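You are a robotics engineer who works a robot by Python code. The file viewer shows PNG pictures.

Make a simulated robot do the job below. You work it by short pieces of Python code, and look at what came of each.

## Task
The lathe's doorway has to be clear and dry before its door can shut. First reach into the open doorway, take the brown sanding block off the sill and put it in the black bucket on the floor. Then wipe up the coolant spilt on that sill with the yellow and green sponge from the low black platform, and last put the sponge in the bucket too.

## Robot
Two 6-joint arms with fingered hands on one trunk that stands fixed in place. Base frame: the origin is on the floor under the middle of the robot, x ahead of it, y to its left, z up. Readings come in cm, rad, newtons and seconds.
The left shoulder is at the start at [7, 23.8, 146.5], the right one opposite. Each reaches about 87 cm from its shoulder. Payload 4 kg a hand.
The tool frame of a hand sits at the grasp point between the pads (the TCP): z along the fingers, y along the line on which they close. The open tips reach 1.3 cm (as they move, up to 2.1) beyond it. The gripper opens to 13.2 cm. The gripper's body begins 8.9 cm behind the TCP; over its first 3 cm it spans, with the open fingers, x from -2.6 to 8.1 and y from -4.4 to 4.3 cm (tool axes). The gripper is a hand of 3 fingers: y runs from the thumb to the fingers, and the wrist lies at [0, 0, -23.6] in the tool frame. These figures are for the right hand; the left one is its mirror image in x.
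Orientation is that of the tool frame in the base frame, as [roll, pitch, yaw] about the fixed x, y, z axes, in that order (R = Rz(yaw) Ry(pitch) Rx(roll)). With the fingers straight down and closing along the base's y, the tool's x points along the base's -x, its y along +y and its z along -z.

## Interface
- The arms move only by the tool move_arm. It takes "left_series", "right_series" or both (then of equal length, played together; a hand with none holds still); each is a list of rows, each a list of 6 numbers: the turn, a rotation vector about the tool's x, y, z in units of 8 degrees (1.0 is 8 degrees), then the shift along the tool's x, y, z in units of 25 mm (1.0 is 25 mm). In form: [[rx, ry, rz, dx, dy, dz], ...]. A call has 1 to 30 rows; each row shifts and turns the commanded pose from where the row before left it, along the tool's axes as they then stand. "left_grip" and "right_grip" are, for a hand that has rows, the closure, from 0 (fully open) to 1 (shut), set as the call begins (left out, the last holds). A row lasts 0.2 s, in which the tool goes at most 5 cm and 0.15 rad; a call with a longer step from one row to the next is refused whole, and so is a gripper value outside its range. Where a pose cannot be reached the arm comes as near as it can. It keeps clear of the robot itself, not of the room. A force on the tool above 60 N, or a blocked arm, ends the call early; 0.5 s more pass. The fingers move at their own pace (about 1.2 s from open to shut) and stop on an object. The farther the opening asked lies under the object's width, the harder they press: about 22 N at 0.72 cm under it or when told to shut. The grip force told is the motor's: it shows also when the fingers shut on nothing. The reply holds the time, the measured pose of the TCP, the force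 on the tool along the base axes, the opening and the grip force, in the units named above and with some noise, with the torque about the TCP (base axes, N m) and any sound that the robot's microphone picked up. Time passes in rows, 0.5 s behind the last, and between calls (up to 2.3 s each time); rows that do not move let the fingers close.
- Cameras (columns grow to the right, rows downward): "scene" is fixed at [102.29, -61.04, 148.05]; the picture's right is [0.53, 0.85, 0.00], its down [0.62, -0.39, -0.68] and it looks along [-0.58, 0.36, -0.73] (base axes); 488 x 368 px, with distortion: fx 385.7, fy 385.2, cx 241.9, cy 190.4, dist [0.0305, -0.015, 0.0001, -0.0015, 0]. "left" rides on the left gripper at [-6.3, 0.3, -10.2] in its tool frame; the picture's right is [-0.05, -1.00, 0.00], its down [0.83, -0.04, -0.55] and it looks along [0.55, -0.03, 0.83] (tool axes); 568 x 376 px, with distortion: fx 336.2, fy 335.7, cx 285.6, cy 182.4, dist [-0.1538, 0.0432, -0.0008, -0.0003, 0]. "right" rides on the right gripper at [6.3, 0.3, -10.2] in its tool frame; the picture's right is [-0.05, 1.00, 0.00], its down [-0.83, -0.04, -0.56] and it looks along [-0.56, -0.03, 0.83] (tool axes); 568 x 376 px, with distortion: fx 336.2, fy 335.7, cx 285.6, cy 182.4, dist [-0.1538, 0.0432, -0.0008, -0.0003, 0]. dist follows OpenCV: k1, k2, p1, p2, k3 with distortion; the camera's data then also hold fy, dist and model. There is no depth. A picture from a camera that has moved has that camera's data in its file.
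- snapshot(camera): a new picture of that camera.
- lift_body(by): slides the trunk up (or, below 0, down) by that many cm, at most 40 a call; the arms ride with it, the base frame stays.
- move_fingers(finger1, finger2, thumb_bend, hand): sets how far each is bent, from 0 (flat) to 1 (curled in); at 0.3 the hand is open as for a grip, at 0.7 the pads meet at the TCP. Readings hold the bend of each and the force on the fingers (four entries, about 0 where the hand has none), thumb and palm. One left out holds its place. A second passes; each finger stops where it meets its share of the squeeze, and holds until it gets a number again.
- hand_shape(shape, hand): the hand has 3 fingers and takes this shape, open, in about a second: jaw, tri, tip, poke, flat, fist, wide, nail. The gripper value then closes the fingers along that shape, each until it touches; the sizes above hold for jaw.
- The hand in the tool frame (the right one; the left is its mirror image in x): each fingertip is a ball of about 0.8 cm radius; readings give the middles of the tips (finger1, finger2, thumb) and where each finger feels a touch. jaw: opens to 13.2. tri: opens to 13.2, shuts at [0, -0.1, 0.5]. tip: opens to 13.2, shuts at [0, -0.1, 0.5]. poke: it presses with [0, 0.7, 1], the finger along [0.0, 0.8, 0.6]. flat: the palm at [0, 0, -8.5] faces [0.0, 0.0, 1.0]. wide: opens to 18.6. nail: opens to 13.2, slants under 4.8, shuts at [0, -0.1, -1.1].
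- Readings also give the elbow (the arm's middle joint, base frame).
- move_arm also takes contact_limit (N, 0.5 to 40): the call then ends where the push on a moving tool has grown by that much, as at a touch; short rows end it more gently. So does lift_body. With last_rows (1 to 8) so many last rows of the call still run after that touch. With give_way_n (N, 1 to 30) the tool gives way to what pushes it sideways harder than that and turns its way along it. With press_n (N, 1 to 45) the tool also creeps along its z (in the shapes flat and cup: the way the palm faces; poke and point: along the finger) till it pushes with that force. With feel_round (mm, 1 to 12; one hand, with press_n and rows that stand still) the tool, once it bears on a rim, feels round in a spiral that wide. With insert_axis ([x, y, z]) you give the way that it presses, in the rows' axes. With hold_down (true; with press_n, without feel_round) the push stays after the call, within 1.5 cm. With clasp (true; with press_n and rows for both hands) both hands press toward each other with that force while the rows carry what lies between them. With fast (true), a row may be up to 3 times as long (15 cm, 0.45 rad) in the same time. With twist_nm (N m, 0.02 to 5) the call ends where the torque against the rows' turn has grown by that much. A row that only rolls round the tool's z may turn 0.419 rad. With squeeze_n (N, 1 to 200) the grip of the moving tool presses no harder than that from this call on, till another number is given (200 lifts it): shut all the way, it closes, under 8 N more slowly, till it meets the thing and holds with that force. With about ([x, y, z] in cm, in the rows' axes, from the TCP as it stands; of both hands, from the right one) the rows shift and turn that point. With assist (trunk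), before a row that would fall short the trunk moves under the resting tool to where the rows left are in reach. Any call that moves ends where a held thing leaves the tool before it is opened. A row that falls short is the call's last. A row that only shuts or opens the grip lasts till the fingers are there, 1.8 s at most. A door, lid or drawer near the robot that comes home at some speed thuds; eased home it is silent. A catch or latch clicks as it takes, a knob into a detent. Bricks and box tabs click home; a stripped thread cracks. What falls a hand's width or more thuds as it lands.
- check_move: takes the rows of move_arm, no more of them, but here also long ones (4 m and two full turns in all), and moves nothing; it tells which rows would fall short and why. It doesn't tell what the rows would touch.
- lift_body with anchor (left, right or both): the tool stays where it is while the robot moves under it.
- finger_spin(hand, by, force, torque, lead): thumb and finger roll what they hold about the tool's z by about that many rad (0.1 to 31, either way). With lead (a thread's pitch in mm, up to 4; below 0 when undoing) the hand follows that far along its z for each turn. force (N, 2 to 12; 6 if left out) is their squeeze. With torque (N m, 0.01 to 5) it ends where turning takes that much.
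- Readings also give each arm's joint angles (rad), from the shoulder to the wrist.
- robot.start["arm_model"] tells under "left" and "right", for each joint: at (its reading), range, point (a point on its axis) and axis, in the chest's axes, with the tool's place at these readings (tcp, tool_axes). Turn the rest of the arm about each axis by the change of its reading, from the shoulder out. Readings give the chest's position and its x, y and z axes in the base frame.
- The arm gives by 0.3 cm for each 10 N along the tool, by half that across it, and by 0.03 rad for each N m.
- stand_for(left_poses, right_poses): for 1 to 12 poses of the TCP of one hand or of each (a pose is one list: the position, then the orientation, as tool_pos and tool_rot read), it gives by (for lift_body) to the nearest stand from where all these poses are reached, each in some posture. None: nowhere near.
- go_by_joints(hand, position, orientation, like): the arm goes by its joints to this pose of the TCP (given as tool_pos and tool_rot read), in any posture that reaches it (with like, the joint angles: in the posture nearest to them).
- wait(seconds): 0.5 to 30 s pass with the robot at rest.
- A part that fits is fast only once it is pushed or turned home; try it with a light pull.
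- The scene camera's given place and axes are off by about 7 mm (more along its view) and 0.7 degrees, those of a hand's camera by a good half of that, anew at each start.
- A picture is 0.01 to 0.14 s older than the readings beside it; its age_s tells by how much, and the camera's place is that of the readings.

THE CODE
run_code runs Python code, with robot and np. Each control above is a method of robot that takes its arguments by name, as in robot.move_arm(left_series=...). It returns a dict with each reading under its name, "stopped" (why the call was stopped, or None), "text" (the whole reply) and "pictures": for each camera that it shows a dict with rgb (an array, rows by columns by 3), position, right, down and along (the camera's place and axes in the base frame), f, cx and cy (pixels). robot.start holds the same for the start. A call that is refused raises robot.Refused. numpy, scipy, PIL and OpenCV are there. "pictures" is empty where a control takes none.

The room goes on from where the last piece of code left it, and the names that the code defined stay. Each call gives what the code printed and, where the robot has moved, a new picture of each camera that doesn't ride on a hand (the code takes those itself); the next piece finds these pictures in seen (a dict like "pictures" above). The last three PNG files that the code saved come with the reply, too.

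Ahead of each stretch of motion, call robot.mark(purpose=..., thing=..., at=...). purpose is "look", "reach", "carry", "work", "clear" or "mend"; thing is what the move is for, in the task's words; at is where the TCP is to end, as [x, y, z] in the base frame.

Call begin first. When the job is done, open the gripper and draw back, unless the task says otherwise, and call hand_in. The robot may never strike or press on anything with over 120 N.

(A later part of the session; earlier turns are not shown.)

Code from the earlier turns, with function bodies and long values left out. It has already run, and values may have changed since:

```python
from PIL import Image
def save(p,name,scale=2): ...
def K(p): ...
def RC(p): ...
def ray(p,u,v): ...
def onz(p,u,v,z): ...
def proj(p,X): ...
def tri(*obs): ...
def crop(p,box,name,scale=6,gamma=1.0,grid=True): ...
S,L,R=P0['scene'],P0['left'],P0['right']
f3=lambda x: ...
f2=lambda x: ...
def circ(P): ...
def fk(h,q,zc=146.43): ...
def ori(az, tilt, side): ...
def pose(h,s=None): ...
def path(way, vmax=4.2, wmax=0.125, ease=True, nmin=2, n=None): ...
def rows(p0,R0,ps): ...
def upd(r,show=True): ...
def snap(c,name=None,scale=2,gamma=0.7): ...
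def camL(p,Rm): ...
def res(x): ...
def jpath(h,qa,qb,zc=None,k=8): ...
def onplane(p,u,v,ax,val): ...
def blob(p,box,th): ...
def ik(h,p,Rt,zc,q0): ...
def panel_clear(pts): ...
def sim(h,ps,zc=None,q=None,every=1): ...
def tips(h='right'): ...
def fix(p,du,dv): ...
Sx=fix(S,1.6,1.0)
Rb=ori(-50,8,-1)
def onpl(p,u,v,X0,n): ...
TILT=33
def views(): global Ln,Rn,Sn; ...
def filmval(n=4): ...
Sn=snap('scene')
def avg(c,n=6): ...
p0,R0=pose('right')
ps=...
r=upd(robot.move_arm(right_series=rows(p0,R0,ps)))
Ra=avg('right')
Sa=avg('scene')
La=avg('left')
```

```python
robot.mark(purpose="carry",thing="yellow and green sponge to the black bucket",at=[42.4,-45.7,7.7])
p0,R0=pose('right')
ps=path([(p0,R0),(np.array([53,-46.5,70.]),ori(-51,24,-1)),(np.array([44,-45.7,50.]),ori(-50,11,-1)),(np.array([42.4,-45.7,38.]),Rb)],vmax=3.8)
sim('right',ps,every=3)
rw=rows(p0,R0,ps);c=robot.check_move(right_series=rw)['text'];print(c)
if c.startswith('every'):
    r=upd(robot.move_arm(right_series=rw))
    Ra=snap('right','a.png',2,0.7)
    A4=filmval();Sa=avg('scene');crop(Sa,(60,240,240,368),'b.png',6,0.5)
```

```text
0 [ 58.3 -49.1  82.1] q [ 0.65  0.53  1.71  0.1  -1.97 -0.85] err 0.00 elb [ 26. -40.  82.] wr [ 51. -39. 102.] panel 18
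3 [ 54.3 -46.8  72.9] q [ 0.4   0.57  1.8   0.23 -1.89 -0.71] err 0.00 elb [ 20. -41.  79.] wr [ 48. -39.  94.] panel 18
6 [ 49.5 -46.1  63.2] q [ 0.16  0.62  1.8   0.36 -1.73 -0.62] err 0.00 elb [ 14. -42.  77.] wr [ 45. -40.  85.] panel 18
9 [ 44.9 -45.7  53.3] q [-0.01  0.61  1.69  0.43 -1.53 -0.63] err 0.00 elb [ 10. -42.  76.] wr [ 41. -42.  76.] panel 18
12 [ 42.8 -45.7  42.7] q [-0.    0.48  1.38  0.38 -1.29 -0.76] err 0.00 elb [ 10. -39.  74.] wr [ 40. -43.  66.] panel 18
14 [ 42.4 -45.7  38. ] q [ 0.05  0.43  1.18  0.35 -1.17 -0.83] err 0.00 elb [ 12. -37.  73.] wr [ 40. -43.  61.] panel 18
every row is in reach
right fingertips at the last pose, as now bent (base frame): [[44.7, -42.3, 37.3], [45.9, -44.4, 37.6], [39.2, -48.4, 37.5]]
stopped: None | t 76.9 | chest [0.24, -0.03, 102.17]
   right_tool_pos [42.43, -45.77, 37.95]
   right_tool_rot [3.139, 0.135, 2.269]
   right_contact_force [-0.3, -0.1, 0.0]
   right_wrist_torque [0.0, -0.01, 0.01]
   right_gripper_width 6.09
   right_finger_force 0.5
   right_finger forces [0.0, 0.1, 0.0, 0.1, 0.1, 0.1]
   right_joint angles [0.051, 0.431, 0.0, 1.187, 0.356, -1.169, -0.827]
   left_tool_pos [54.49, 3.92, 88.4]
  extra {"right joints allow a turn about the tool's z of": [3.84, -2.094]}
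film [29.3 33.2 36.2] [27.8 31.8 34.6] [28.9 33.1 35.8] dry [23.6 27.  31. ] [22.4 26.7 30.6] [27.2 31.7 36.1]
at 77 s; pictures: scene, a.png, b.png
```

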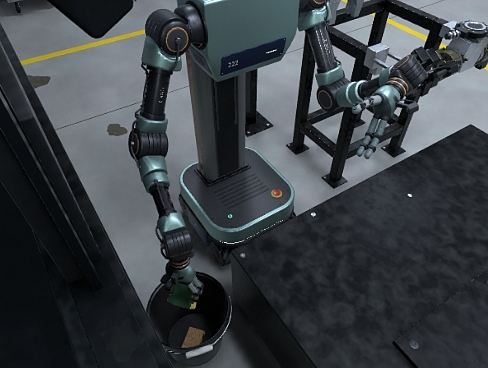

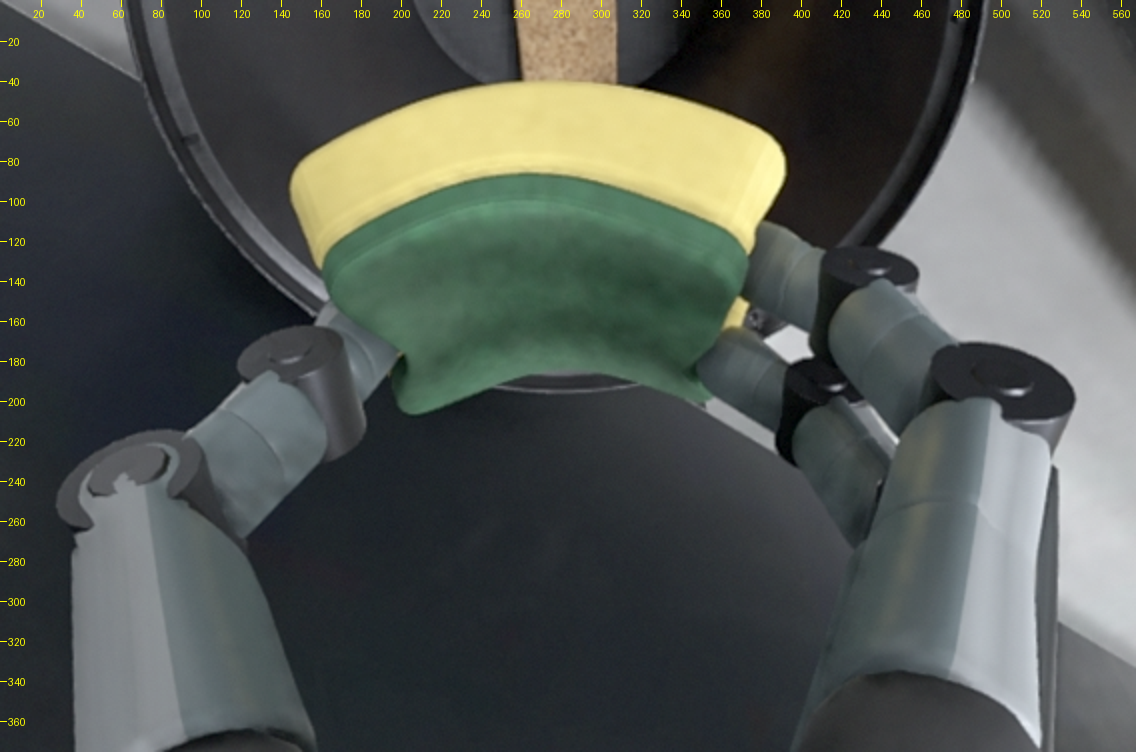

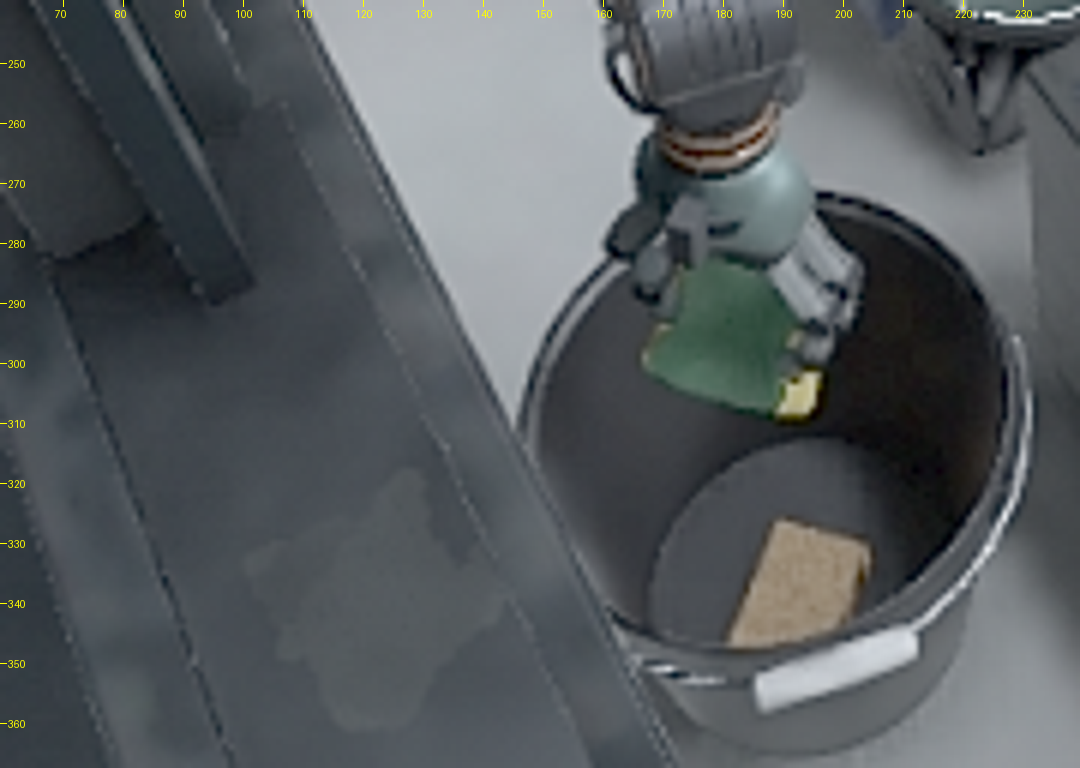

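```python
robot.mark(purpose="carry",thing="yellow and green sponge into the black bucket",at=[42.5,-45.8,7.2])
r=upd(robot.lift_body(by=-27))
if r['stopped'] is None and np.linalg.norm(r['right_contact_force'])<3:
    p0,R0=pose('right')
    ps=path([(p0,R0),(np.array([42.5,-45.8,7.0]),Rb)],vmax=0.6,ease=False)
    r=upd(robot.move_arm(right_series=rows(p0,R0,ps),contact_limit=3))
Ra=snap('right','a.png',2,0.7);A5=filmval();Sa=avg('scene');crop(Sa,(60,240,240,368),'b.png',6,0.5)
```

```text
stopped: None | t 80.7 | chest [0.15, -0.04, 75.4]
   right_tool_pos [42.43, -45.7, 10.9]
   right_tool_rot [3.14, 0.138, 2.267]
   right_contact_force [-0.1, 0.0, 0.1]
   right_wrist_torque [0.02, 0.0, -0.03]
   right_gripper_width 6.09
   right_finger_force 0.3
   right_finger forces [0.0, 0.0, 0.0, 0.0, 0.0, 0.0]
   right_joint angles [0.052, 0.429, 0.0, 1.18, 0.353, -1.164, -0.829]
   left_tool_pos [54.34, 4.06, 61.49]
stopped: stopped in row 7 (right hand): the force on the tool changed by as much as was asked; the commanded pose now lies on the row's line, as far along as the tool got | t 83.1 | chest [0.13, -0.02, 75.39]
   right_tool_pos [42.62, -45.72, 7.23]
   right_tool_rot [3.14, 0.139, 2.267]
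   right_contact_force [-0.3, 0.0, 2.4]
   right_wrist_torque [-0.02, -0.01, -0.02]
   right_gripper_width 6.14
   right_finger_force 0.2
   right_finger forces [0.0, 0.1, 0.0, 0.0, 0.0, 0.0]
   right_joint angles [0.127, 0.382, 0.0, 0.974, 0.323, -1.033, -0.883]
   left_tool_pos [54.33, 4.07, 61.44]
  extra {"right joints allow a turn about the tool's z of": [3.84, -2.094], 'stopped in row 7 (right hand)': "the force on the tool changed by as much as was asked; the commanded pose now lies on the row's line, as far along as the tool got"}
film [28.9 33.1 36. ] [27.9 31.7 34.7] [29.  32.9 35.6] dry [23.7 27.2 31.8] [22.8 26.5 30.6] [27.2 31.7 35.9]
at 83 s; pictures: scene, a.png, b.png
```

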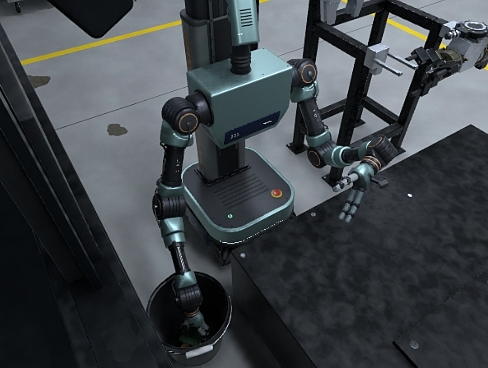

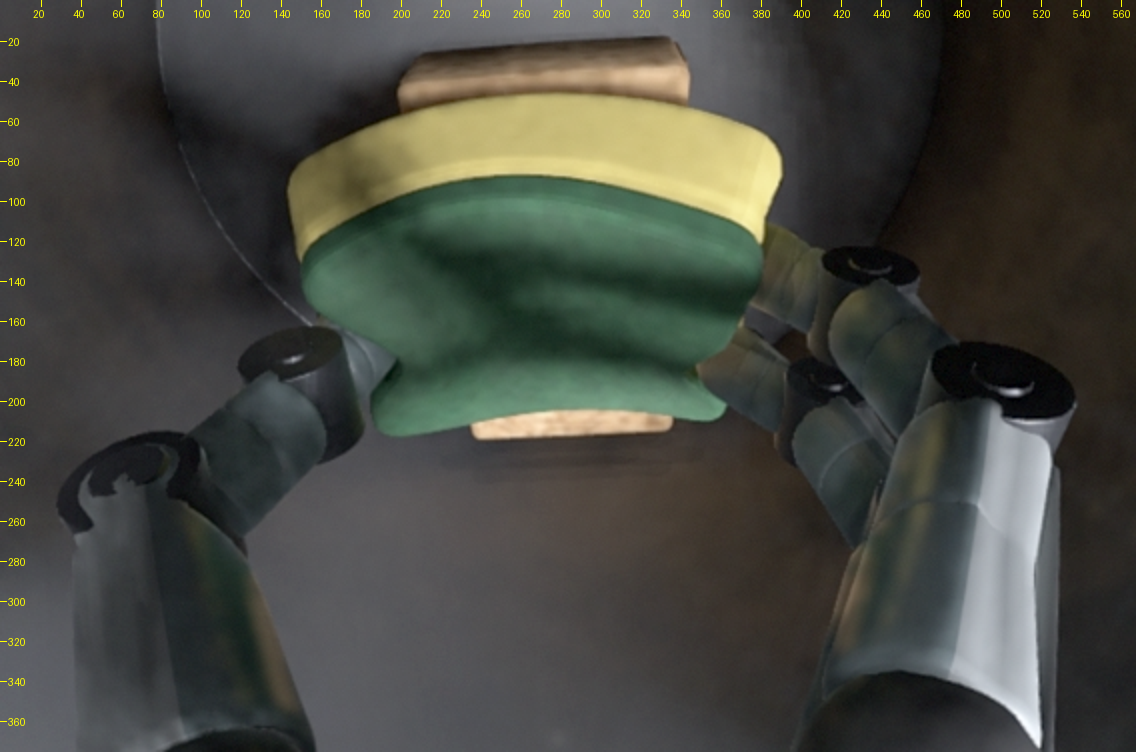

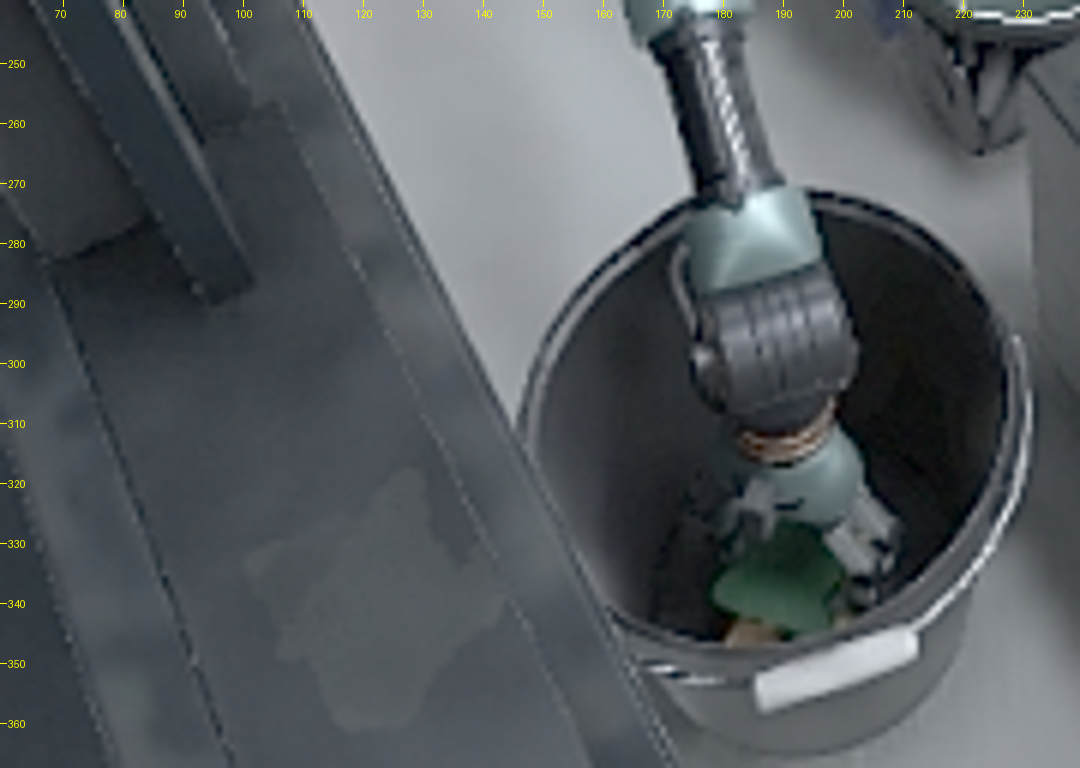

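```python
robot.mark(purpose="clear",thing="yellow and green sponge, left in the bucket",at=[42.6,-45.7,39.0])
r=upd(robot.move_arm(right_series=[[0]*6],right_grip=0.08))
Ra=snap('right','a.png',2,0.7)
if r['right_gripper_width']>11:
    r=upd(robot.lift_body(by=32))
    Rb_=snap('right','b.png',2,0.6);A6=filmval();Sa=avg('scene');crop(Sa,(60,240,240,368),'c.png',6,0.5)
```

```text
stopped: None | t 84.3 | chest [0.15, -0.03, 75.39]
   right_tool_pos [42.5, -45.79, 7.12]
   right_tool_rot [3.14, 0.138, 2.267]
   right_contact_force [0.3, -0.6, -0.1]
   right_wrist_torque [0.01, 0.0, 0.0]
   right_gripper_width 12.14
   right_finger_force 0.1
   right_finger forces [0.0, 0.1, 0.0, 0.0, 0.1, 0.1]
   right_joint angles [0.129, 0.382, 0.0, 0.97, 0.323, -1.031, -0.885]
   left_tool_pos [54.34, 4.06, 61.44]
  extra {'left_mean force': [-0.11, -0.09, 0.13], 'right_mean force': [-0.3, 0.23, 0.6], "right joints allow a turn about the tool's z of": [3.84, -2.094]}
stopped: None | t 88.8 | chest [0.29, 0.0, 107.3]
   right_tool_pos [42.46, -45.82, 39.2]
   right_tool_rot [3.14, 0.138, 2.267]
   right_contact_force [0.3, 0.5, -0.9]
   right_wrist_torque [-0.01, 0.02, 0.02]
   right_gripper_width 12.16
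   right_finger_force 0.1
   right_finger forces [0.0, 0.0, 0.1, 0.0, 0.0, 0.0]
   right_joint angles [0.12, 0.384, 0.0, 0.986, 0.325, -1.038, -0.881]
   left_tool_pos [54.49, 3.92, 93.44]
film [28.7 33.1 35.9] [28.  31.6 34.3] [28.8 32.4 34.9] dry [23.2 27.2 31.2] [22.2 26.  29.9] [27.  31.2 35.7]
at 89 s; pictures: scene, a.png, b.png, c.png
```

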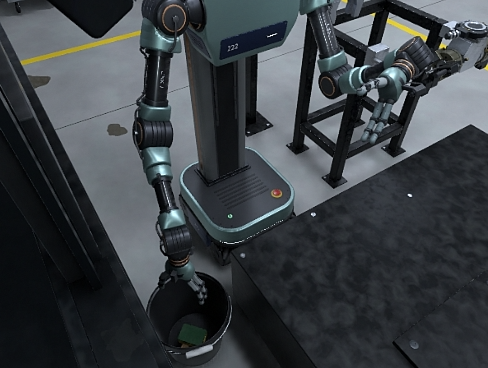

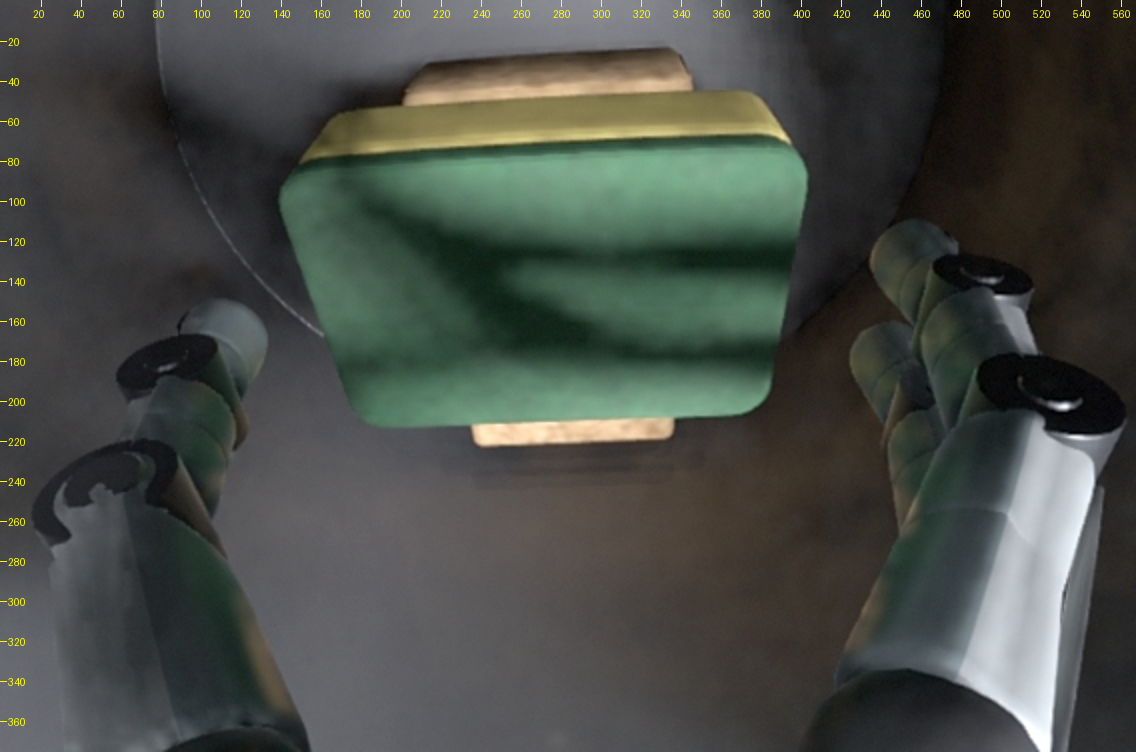

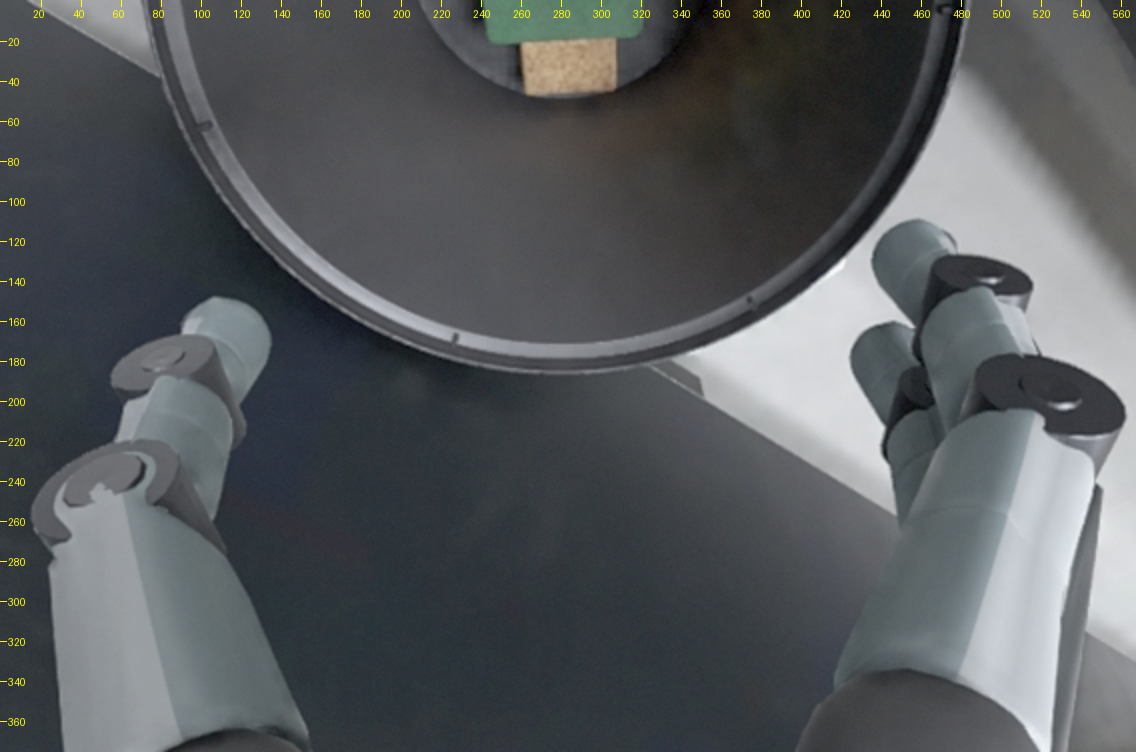

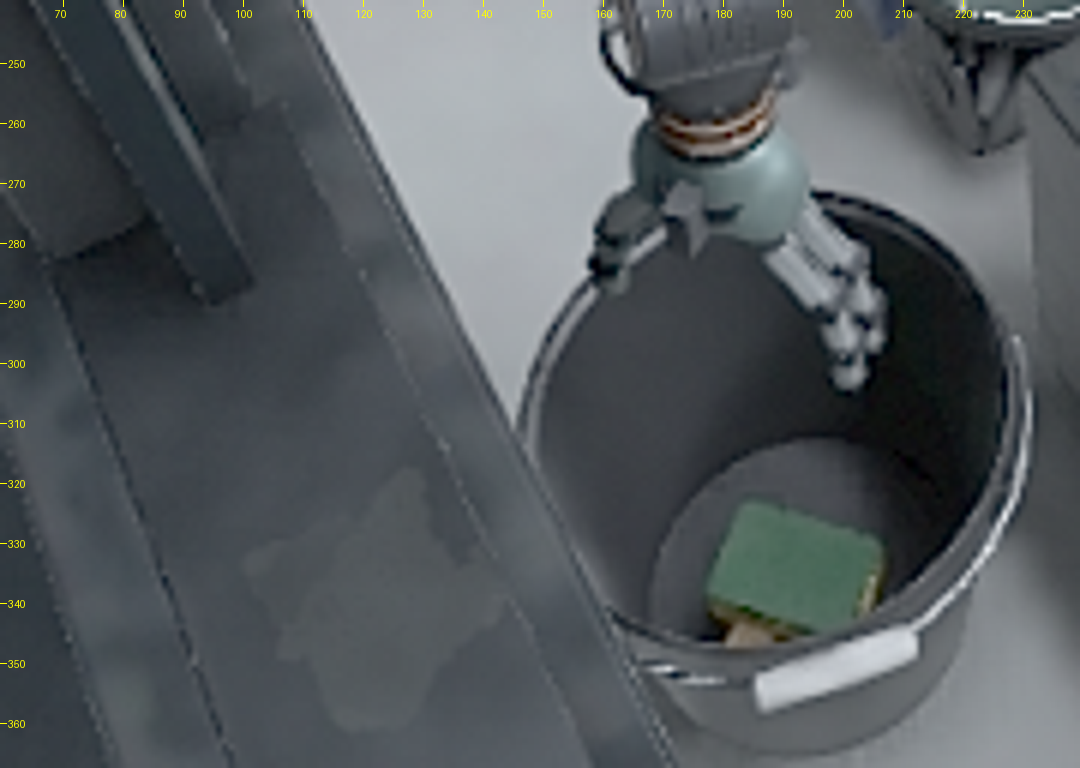

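```python
d=np.abs(Sa['rgb']-S['rgb'].astype(float)).mean(2)
Image.fromarray(np.clip(d*6,0,255).astype(np.uint8)).resize((976,736),Image.BICUBIC).save('a.png')
La=avg('left');crop(La,(130,0,400,200),'b.png',4,0.6)
```

```text
at 89 s; pictures: a.png, b.png
```

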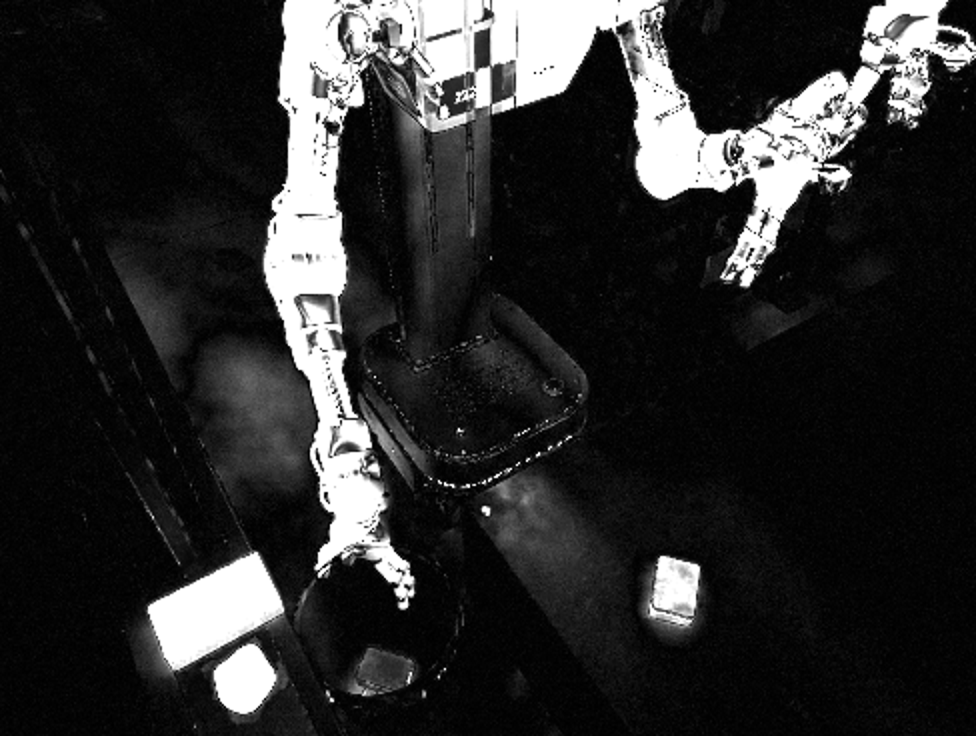

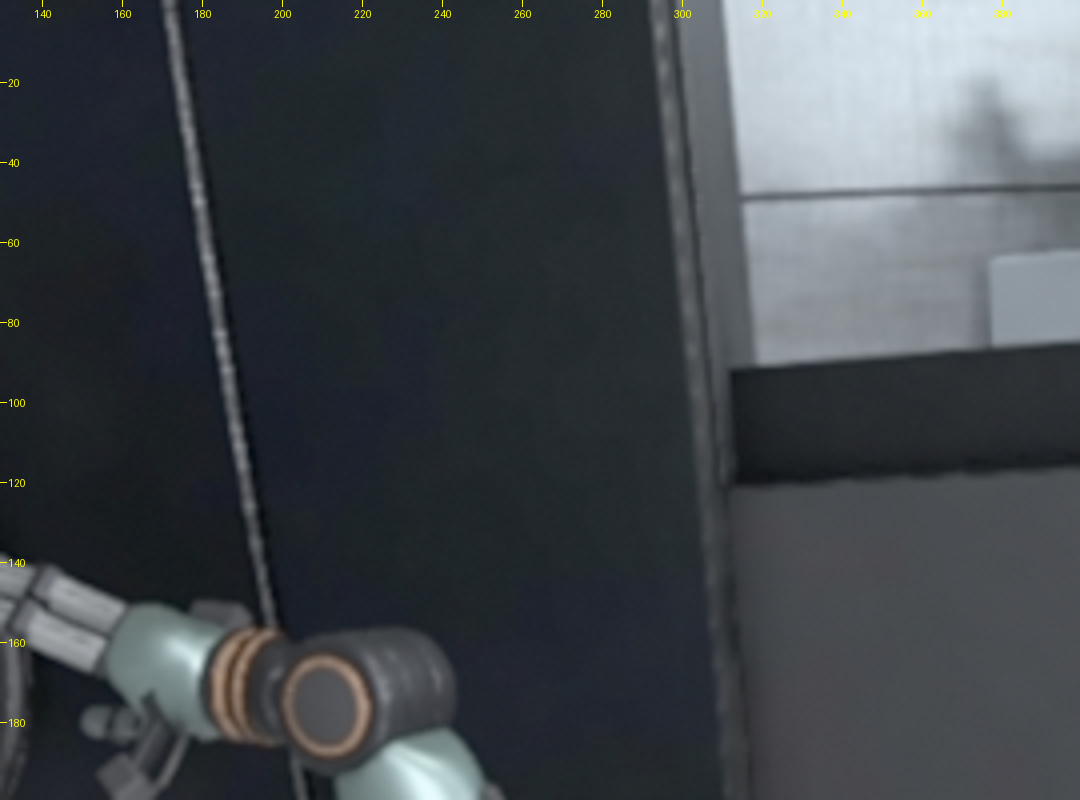

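Request:
hand_in()

```text
Handed in.
```

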